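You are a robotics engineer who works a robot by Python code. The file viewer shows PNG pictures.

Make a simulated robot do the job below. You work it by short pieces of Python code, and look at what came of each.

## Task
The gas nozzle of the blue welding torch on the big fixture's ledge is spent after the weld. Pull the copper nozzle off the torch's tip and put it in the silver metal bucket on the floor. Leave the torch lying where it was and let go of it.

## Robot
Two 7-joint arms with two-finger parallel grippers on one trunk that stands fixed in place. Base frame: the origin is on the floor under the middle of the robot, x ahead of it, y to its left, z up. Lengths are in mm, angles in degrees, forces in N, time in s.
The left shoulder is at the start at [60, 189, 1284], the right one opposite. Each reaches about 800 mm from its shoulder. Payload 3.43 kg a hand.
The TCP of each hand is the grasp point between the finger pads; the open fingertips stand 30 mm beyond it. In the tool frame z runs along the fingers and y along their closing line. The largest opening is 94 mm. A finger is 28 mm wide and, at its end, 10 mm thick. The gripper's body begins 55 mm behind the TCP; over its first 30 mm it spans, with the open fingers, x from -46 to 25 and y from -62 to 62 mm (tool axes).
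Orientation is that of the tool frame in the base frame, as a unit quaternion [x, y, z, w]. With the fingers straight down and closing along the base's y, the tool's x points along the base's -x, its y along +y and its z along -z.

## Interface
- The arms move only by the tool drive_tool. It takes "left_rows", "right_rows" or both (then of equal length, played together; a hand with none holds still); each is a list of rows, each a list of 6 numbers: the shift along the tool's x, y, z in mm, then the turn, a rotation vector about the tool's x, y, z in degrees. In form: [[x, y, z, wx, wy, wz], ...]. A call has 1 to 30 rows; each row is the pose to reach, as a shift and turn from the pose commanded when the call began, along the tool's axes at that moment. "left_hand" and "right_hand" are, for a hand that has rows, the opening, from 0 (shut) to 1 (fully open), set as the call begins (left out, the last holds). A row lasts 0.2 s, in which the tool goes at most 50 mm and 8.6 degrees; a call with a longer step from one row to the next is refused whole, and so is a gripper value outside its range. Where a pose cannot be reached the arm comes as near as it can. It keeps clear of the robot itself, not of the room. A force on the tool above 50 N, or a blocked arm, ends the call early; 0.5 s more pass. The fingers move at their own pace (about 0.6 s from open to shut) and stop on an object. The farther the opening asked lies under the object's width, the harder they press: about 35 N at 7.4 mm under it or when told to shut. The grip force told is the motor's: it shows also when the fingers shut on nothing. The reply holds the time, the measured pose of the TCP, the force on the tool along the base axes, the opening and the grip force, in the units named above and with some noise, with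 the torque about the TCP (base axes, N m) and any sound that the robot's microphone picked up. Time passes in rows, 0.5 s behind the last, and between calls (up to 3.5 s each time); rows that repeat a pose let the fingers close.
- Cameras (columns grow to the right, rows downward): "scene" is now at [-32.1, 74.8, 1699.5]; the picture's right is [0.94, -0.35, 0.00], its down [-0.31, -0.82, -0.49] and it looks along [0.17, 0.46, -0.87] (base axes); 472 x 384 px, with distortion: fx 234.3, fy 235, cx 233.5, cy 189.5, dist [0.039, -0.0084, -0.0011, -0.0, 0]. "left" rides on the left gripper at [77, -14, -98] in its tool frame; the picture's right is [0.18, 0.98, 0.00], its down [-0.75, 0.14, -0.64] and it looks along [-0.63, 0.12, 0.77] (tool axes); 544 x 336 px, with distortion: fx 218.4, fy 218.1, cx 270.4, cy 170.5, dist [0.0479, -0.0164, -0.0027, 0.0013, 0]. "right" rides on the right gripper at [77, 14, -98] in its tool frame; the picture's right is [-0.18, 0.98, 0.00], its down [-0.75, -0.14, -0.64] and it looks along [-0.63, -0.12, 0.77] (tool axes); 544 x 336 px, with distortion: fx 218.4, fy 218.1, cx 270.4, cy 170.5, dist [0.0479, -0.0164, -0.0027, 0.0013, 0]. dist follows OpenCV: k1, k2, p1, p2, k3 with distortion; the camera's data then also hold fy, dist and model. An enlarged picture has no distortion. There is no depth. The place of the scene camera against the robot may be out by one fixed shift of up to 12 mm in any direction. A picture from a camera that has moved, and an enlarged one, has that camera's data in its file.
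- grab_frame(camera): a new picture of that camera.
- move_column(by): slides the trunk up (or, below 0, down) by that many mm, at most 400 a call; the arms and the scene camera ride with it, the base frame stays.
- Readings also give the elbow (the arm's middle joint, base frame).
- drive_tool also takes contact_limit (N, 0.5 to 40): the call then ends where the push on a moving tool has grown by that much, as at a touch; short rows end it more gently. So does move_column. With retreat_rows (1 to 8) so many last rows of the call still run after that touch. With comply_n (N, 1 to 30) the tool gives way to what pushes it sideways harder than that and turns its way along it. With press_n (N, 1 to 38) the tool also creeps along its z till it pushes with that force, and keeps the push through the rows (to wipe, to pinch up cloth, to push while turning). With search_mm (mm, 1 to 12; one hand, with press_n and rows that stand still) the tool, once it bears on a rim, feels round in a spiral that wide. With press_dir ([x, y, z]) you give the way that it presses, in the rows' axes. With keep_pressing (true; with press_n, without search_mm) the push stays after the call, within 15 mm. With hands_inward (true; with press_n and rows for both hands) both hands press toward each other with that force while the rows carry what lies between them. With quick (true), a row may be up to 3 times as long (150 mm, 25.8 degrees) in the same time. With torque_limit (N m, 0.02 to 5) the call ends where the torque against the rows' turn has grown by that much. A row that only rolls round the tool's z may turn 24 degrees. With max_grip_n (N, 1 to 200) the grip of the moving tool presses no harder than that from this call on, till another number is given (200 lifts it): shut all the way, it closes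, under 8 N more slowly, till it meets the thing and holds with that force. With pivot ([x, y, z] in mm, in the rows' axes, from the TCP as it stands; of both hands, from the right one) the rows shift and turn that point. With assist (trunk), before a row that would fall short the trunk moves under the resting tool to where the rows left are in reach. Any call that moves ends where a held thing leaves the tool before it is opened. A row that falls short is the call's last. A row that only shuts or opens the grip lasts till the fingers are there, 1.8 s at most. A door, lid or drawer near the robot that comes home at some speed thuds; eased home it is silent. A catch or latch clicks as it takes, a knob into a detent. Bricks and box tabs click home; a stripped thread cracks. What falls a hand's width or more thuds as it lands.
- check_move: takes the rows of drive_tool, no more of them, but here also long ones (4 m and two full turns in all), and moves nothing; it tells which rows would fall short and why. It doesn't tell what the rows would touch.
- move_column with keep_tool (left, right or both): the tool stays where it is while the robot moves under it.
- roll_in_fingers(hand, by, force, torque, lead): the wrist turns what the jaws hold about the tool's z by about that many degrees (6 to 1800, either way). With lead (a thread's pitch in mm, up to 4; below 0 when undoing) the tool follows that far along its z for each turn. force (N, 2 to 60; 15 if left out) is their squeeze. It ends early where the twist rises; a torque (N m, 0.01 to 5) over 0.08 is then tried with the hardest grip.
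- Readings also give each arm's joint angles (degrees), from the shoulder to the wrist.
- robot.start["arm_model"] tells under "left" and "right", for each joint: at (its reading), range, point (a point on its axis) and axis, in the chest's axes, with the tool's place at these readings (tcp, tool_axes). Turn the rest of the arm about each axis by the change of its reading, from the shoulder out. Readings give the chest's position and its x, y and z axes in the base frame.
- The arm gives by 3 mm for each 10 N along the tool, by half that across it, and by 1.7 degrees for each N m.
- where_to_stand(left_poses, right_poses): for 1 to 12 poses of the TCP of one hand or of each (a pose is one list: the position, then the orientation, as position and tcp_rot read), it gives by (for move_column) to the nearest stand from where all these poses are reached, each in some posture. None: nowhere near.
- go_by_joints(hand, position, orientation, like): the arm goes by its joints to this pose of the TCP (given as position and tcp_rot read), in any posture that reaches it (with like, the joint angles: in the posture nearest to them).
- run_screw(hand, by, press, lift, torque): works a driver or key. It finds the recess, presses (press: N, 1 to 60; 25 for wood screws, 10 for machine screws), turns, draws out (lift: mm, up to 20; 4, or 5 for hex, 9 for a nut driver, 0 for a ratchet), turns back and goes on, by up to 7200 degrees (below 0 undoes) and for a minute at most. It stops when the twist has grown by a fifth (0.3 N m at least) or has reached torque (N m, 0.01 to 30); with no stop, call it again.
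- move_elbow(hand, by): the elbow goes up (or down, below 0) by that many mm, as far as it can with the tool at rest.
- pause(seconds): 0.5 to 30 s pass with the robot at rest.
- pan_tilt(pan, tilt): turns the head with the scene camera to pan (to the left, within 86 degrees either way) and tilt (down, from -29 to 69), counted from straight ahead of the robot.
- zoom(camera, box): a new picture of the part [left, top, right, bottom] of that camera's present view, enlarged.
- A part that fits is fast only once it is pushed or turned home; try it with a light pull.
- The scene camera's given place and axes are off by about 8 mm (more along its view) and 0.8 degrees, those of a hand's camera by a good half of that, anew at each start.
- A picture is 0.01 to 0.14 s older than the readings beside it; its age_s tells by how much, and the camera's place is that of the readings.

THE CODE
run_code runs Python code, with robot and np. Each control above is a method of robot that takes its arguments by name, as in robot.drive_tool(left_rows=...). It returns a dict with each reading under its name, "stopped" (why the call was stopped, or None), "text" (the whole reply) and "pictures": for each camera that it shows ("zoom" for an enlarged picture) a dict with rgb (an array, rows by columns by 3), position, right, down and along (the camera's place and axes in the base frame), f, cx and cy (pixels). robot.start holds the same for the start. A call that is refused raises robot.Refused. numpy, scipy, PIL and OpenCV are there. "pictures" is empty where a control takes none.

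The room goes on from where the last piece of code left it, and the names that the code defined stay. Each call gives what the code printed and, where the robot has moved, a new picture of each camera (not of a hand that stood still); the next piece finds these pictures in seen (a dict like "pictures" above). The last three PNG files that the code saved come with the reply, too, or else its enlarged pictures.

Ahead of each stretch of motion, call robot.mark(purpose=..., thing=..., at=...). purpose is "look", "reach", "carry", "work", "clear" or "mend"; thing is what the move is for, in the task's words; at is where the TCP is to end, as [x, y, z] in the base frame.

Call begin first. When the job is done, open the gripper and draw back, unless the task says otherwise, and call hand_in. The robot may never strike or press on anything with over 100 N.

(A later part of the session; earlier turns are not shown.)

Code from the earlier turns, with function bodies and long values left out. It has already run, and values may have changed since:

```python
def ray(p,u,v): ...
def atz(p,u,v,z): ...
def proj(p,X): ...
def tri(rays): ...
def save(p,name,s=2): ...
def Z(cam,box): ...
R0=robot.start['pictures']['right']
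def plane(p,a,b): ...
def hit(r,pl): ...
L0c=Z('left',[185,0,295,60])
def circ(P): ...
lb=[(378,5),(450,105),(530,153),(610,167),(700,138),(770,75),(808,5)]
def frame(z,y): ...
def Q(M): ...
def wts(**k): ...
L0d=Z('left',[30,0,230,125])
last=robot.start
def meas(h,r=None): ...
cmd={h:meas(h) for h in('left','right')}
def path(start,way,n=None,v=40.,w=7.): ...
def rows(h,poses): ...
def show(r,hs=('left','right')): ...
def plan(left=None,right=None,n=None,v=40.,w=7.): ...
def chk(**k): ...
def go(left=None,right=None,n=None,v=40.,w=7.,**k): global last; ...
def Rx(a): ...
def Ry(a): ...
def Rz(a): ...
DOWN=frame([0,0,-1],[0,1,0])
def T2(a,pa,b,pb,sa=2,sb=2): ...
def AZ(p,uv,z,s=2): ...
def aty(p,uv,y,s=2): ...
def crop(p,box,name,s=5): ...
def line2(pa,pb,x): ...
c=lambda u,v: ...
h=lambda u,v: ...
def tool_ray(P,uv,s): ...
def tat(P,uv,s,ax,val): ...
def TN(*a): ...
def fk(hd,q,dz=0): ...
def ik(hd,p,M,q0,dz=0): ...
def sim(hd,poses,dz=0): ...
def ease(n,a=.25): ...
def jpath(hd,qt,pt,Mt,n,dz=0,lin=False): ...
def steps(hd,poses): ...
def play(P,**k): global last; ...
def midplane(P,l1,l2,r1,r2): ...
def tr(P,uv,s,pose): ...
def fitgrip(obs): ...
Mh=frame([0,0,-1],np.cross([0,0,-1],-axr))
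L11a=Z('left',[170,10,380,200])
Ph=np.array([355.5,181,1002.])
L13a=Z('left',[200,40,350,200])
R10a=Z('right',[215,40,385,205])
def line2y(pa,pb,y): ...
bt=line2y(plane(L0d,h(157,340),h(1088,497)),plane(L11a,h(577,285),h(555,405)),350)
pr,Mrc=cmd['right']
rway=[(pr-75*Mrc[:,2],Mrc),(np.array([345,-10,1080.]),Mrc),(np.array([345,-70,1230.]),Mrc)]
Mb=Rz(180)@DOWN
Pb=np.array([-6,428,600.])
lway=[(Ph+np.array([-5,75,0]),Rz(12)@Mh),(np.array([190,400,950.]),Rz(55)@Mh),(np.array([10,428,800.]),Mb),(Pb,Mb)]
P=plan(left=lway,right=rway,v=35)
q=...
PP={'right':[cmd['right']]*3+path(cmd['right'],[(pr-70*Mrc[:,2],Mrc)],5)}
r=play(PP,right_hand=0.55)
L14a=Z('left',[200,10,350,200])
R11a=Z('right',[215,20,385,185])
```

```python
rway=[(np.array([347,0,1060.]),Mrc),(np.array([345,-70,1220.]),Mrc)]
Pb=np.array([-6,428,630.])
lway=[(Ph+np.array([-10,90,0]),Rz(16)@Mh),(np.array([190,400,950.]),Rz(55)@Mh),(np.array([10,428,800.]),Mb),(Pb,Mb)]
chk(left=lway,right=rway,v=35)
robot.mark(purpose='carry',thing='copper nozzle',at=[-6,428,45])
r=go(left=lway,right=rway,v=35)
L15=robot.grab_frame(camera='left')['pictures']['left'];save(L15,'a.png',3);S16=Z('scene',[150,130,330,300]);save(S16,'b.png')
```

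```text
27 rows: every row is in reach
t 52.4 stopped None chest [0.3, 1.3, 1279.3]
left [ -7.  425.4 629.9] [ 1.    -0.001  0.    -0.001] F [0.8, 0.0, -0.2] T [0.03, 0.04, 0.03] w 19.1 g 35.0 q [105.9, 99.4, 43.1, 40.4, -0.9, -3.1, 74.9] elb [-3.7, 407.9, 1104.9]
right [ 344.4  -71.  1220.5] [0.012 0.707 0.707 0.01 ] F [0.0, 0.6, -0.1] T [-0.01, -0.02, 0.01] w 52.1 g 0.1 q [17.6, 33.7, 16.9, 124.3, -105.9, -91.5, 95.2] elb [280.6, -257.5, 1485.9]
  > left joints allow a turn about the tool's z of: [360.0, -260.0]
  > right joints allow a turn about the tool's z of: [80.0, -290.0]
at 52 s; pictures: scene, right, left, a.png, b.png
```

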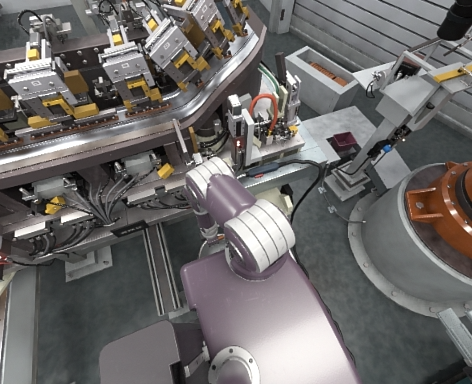

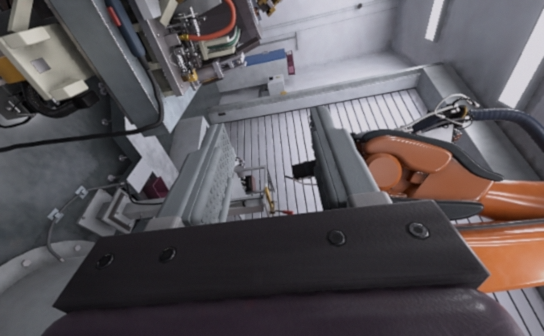

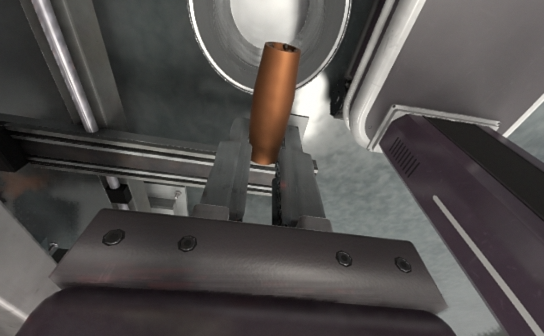

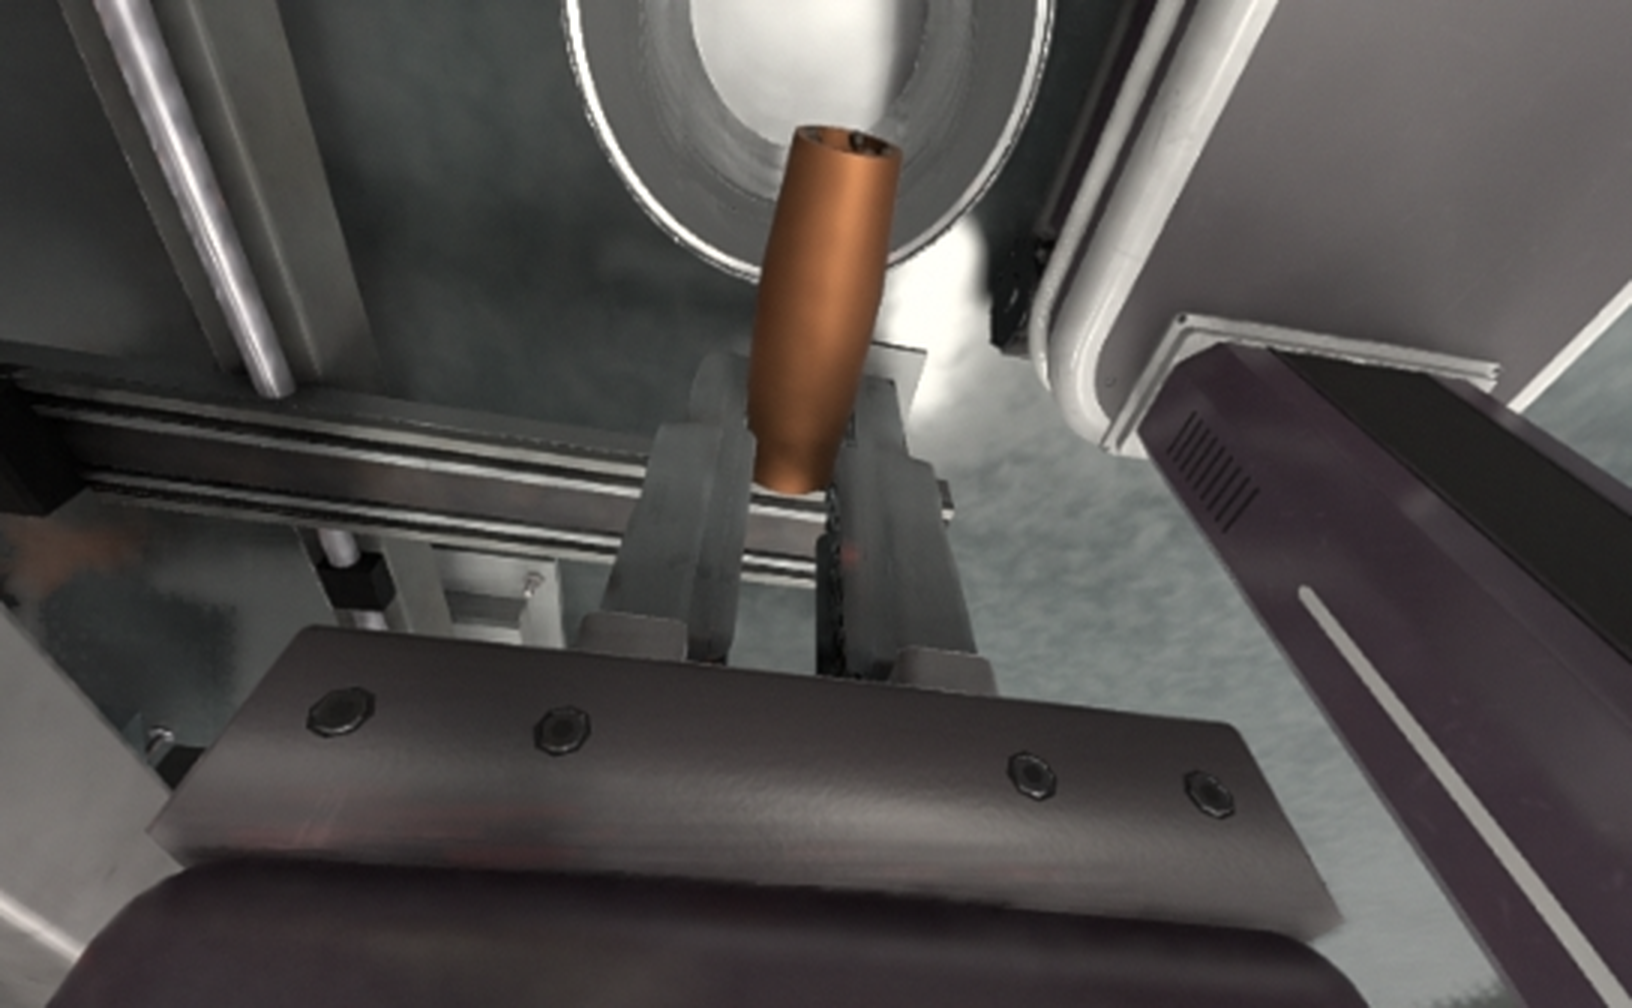

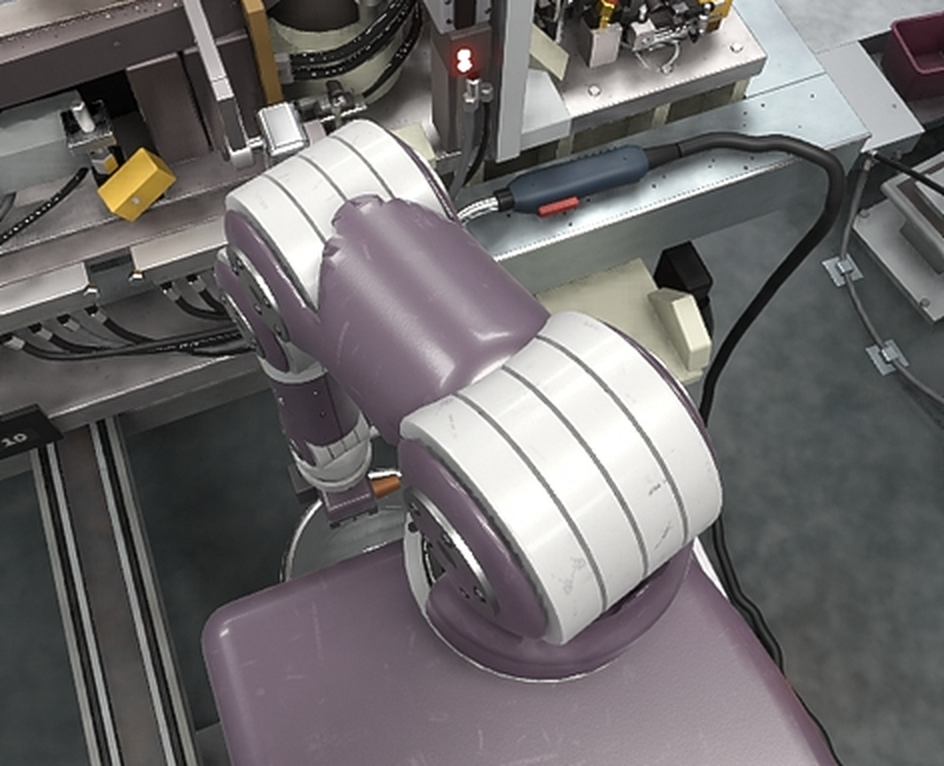

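```python
rim=[(572,10),(585,95),(625,178),(680,238),(745,275),(910,250),(975,195),(1020,115),(1045,15)]
cb,rb=circ([AZ(L15,q,245,3) for q in rim]);print(cb,rb)
bot=[(692,10),(705,70),(740,120),(780,143),(915,80),(927,15)]
for z in (5,20):print(circ([AZ(L15,q,z,3) for q in bot]))
if np.linalg.norm(cb-[19,428])<15:
    last=robot.move_column(by=-320);show(last)
    L16=robot.grab_frame(camera='left')['pictures']['left'];save(L16,'a.png',3)
```

```text
[ 24.786 437.22 ] 137.653987848666
(array([ 28.351, 435.652]), np.float64(102.6227727571616))
(array([ 29.223, 435.761]), np.float64(100.49101594874504))
t 56.7 stopped None chest [-0.7, -0.2, 960.8]
left [ -8.4 426.5 311.8] [ 1.    -0.001  0.    -0.001] F [1.0, -0.1, -0.7] T [-0.02, 0.01, 0.04] w 19.1 g 35.1 q [105.9, 99.4, 43.1, 40.5, -1.0, -3.1, 74.9] elb [-0.7, 407.1, 789.7]
right [343.7 -71.4 902.1] [0.012 0.707 0.707 0.01 ] F [0.1, 0.2, -0.2] T [-0.01, -0.01, -0.01] w 52.1 g 0.0 q [17.4, 32.9, 18.2, 123.5, -105.7, -91.5, 95.3] elb [280.2, -261.3, 1166.5]
at 57 s; pictures: scene, right, left, a.png
```

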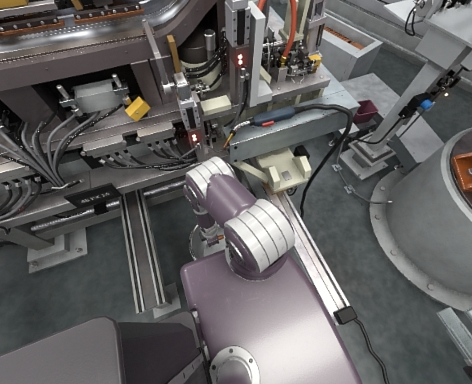

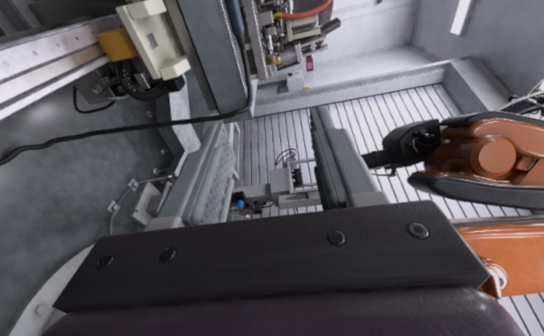

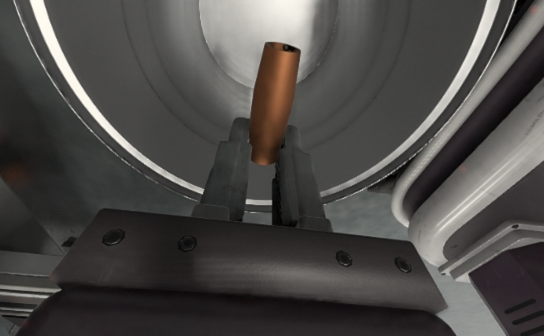

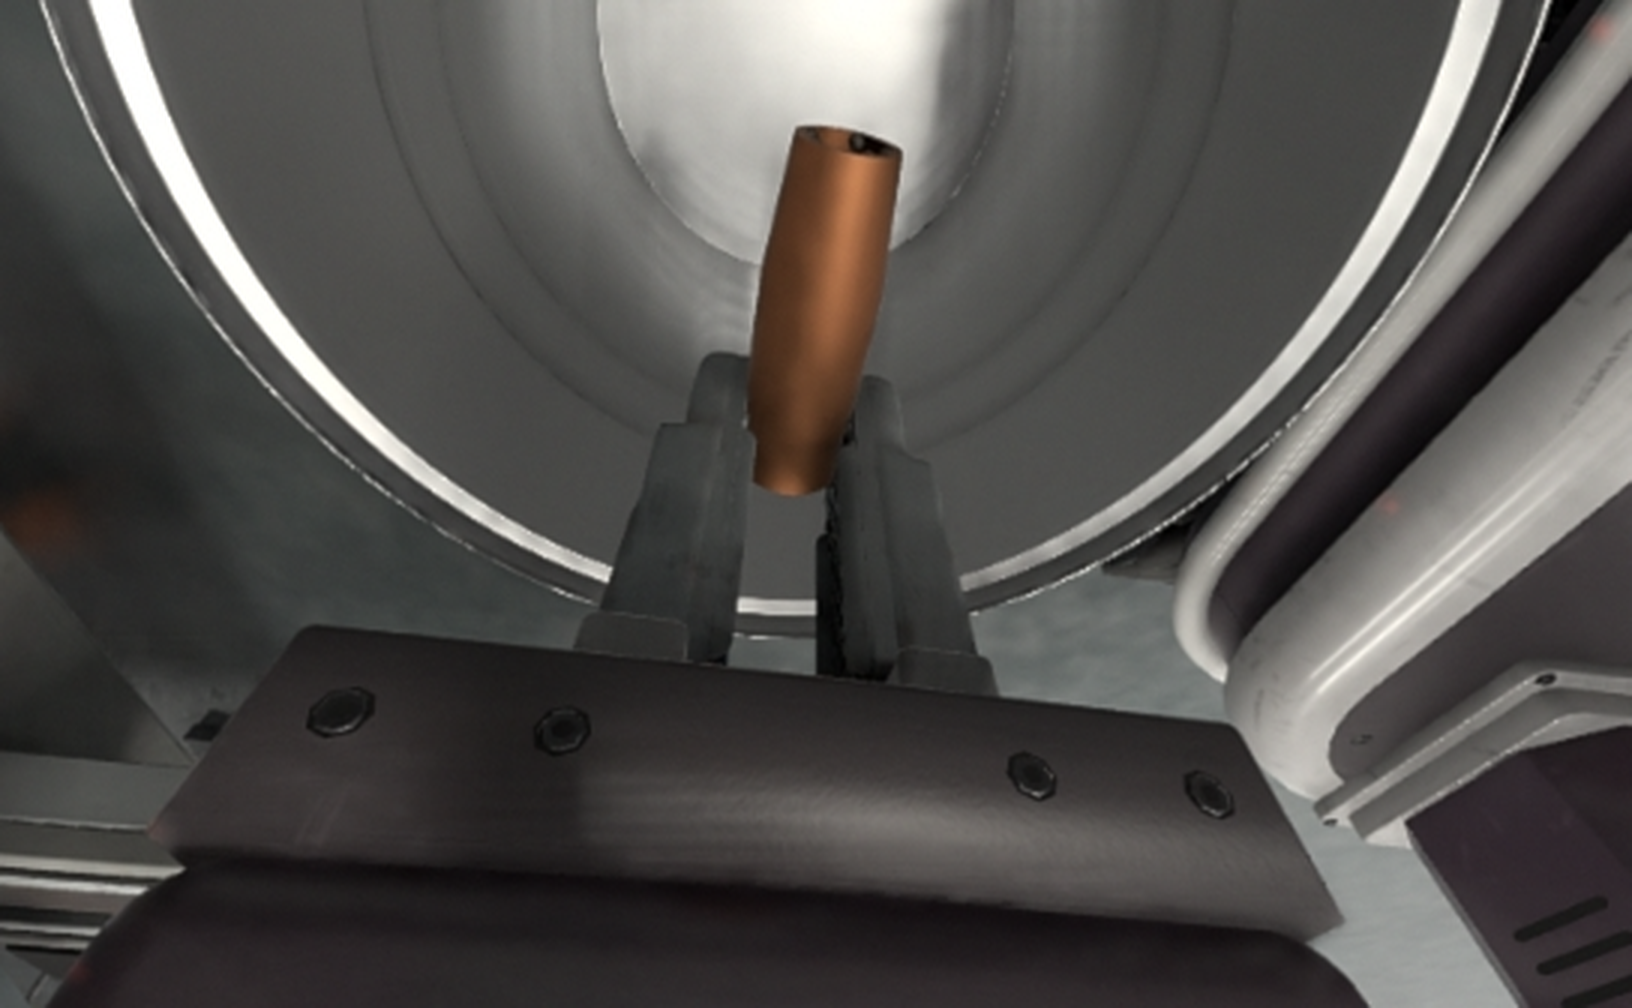

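```python
bot2=[(598,10),(604,90),(640,172),(700,232),(755,264),(900,245),(960,185),(1000,105),(1013,15)]
for z in (0,10,20,30):print(z,circ([AZ(L16,q,z,3) for q in bot2]),circ([AZ(L15,q,z,3) for q in bot])[1],circ([atz(L0c,u/2,v/2,z) for u,v in lb])[1])
rim2=[(112,5),(170,165),(270,340),(400,480),(590,585),(1000,577),(1200,435),(1350,260),(1475,10)]
c2,r2=circ([AZ(L16,q,245,3) for q in rim2]);print(c2,r2)
if np.linalg.norm(c2-[19,428])<15:
    last=robot.move_column(by=-242);show(last)
    L17=robot.grab_frame(camera='left')['pictures']['left'];save(L17,'a.png',3)
```

```text
0 (array([ 24.558, 438.217]), np.float64(104.08861796641825)) 103.33335835996738 102.0444801989323
10 (array([ 25.641, 438.302]), np.float64(101.54428606791119)) 101.91218715435599 101.17431323213901
20 (array([ 26.725, 438.387]), np.float64(98.999954169405)) 100.49101594874504 100.30414626534365
30 (array([ 27.809, 438.472]), np.float64(96.45562227090295)) 99.06984474313441 99.43397929854838
[ 16.207 439.91 ] 137.65721050907484
t 60.4 stopped None chest [0.5, -0.0, 720.1]
left [ -7.4 426.6  68.5] [ 1.    -0.001  0.    -0.001] F [-0.4, -0.2, 0.5] T [-0.01, 0.03, 0.0] w 19.1 g 34.6 q [105.9, 99.7, 42.9, 40.2, -1.2, -3.0, 75.2] elb [-0.2, 404.3, 550.0]
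right [344.  -71.1 658.3] [0.012 0.707 0.707 0.01 ] F [0.2, -0.6, -0.7] T [0.0, -0.02, -0.01] w 52.1 g 0.1 q [17.6, 32.8, 18.9, 123.0, -105.8, -91.6, 95.4] elb [283.9, -259.8, 926.7]
at 60 s; pictures: scene, right, left, a.png
```

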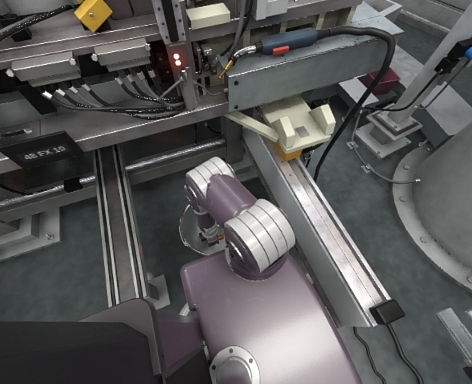

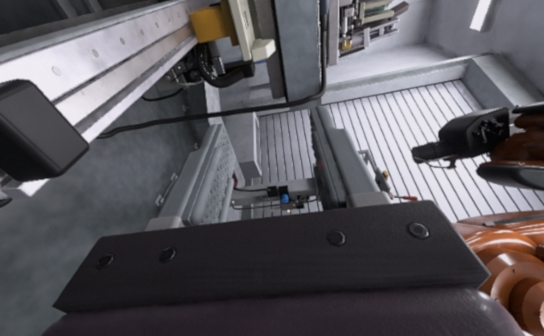

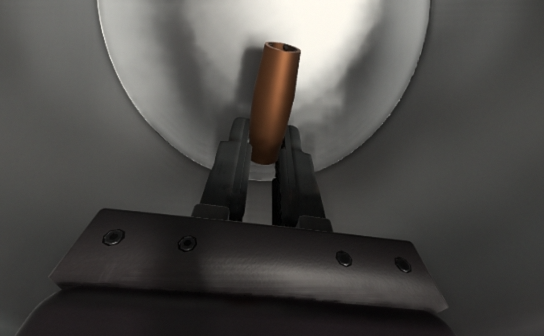

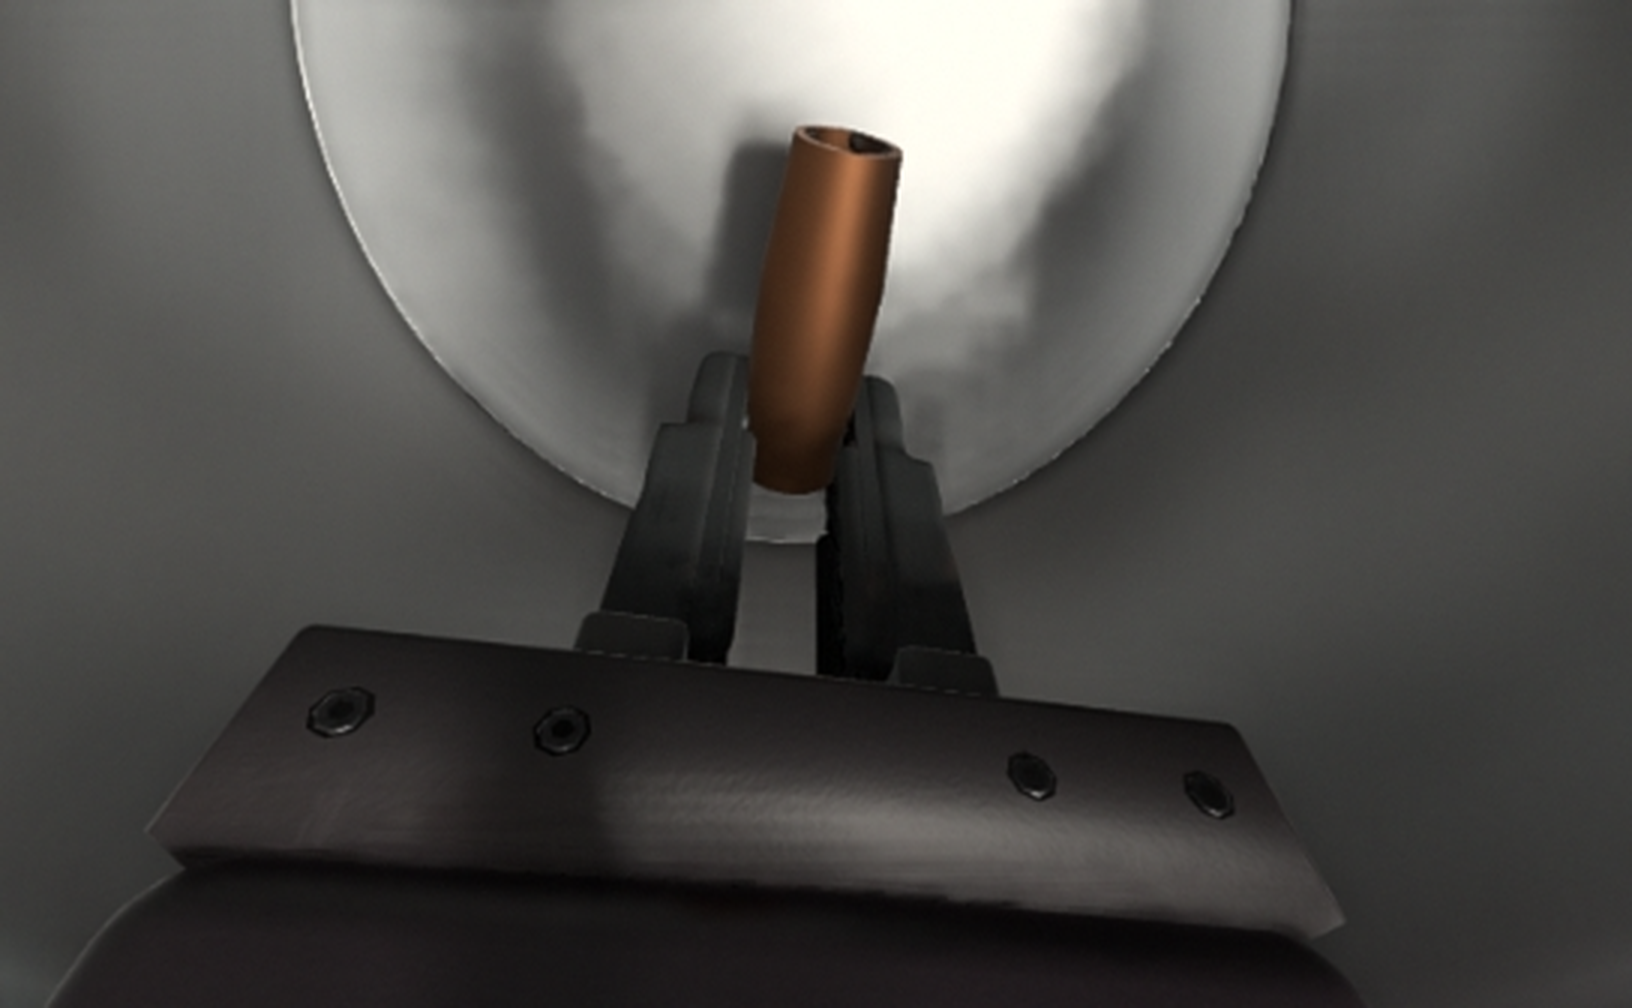

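```python
bot3=[(293,10),(315,140),(370,270),(470,395),(620,503),(960,510),(1090,430),(1200,300),(1260,160),(1290,15)]
for z in (0,5,10,15):print(z,circ([AZ(L17,q,z,3) for q in bot3]),circ([AZ(L16,q,z,3) for q in bot2])[1])
cmd['left']=(meas('left')[0],Mb);cmd['right']=meas('right')
tgt=cmd['left'][0]+np.array([0,3,-33.])
chk(left=[(tgt,Mb)],n=8)
r=go(left=[(tgt,Mb)],n=8,contact_limit=3)
if r['left_position'][2]<52:
    robot.mark(purpose='clear',thing='copper nozzle',at=[-7,429,440])
    cmd['left']=(meas('left')[0],Mb)
    r=go(left=[(cmd['left'][0]+[0,0,1.5],Mb)],n=3,left_hand=0.42)
```

```text
0 (array([ 21.066, 437.302]), np.float64(105.37333288248475)) 104.08861796641825
5 (array([ 22.485, 437.416]), np.float64(102.2013481483395)) 102.81645201716513
10 (array([ 23.903, 437.531]), np.float64(99.02936341375198)) 101.54428606791119
15 (array([ 25.322, 437.645]), np.float64(95.85737867916815)) 100.27212011866011
8 rows: every row is in reach
t 62.5 stopped None chest [0.8, 0.5, 718.9]
left [ -7.3 427.9  35. ] [ 1.    -0.001  0.     0.001] F [-0.5, -0.7, 0.4] T [0.03, 0.01, -0.04] w 19.1 g 34.2 q [105.7, 110.6, 38.0, 28.6, -0.8, 2.8, 75.1] elb [4.6, 382.4, 509.7]
  > left joints allow a turn about the tool's z of: [360.0, -260.0]
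t 63.7 stopped None chest [0.1, 1.8, 721.3]
left [ -8.2 428.9  37.8] [ 1.    -0.001 -0.001  0.001] F [0.3, -0.2, 0.3] T [0.02, 0.01, -0.03] w 39.1 g 0.0 q [105.7, 110.5, 38.9, 27.2, -1.0, 3.4, 75.2] elb [4.9, 383.8, 511.7]
  > left joints allow a turn about the tool's z of: [360.0, -260.0]
at 64 s; pictures: scene, left
```

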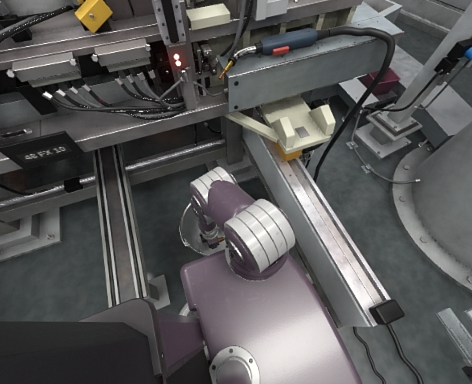

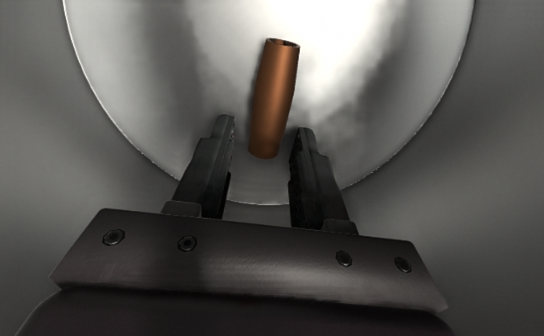

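```python
last=robot.move_column(by=400);show(last)
L18=Z('left',[170,0,370,140]);save(L18,'a.png');S18=Z('scene',[205,95,355,195]);save(S18,'b.png')
for n_,X in [('screw1',[261,594,814]),('screw2',[362,594.6,813]),('neck end',[153,568,797]),('tail',[427,595.5,800])]:print(n_,proj(S18,X)*2)
```

```text
t 69.0 stopped None chest [0.1, 2.2, 1116.8]
left [ -6.9 428.9 437.3] [ 1.    -0.001 -0.001  0.001] F [0.5, 0.3, -0.4] T [-0.01, -0.02, 0.01] w 39.1 g 0.2 q [105.7, 108.7, 42.5, 24.9, -0.9, 4.0, 75.1] elb [6.5, 377.3, 907.7]
right [ 343.5  -70.7 1057.3] [0.012 0.707 0.707 0.01 ] F [0.8, -1.2, -0.1] T [-0.01, -0.01, -0.03] w 52.1 g 0.2 q [17.6, 34.2, 15.6, 125.1, -105.9, -91.4, 95.1] elb [281.4, -259.7, 1323.6]
screw1 [330.869 395.295]
screw2 [478.019 351.464]
neck end [181.539 493.946]
tail [564.922 336.769]
at 69 s; pictures: scene, right, left, a.png, b.png
```

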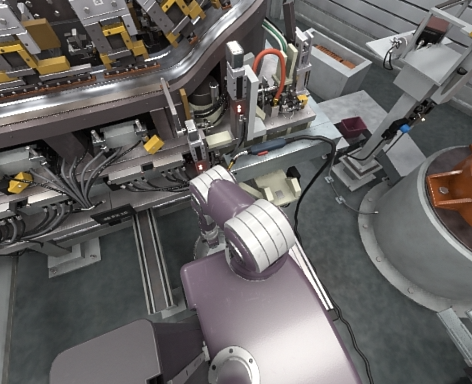

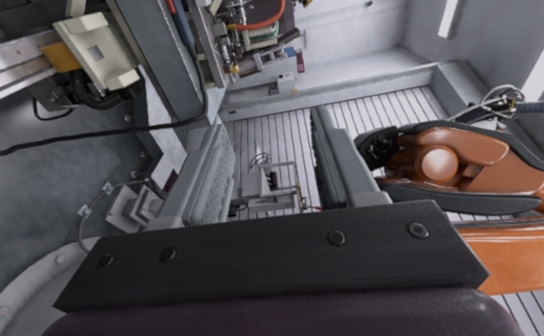

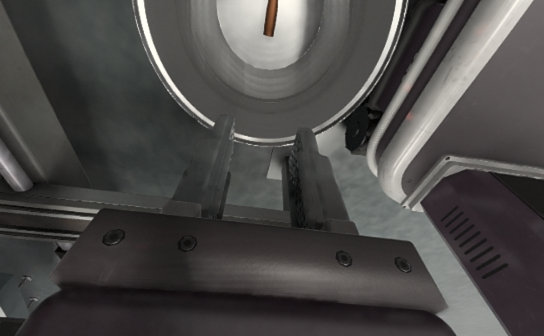

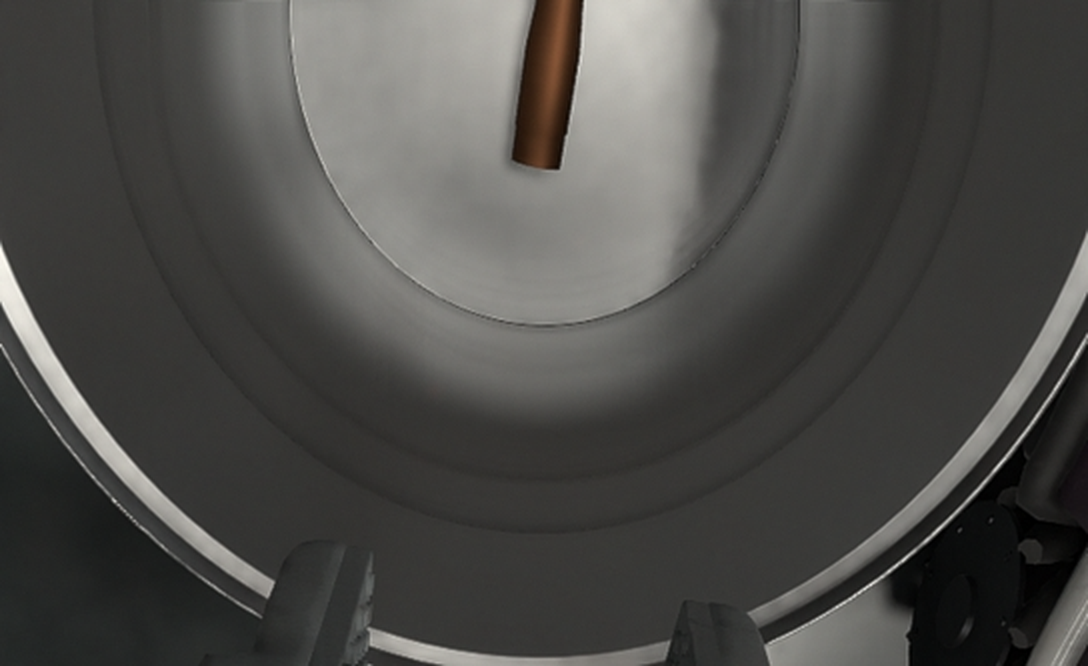

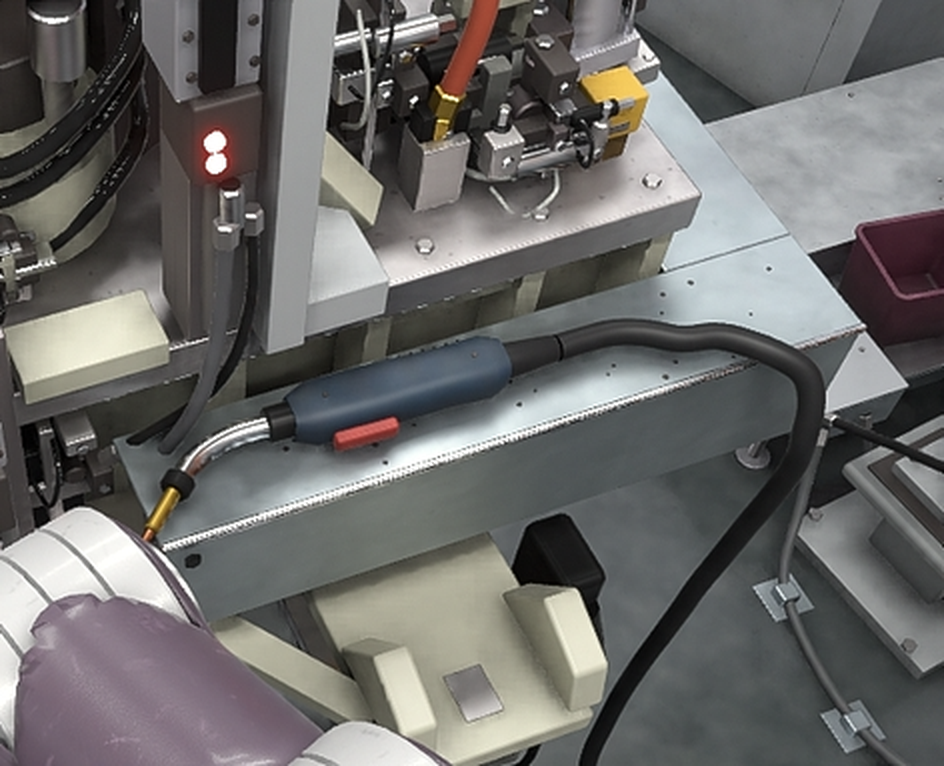

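Request:
hand_in()

```text
Handed in.
```

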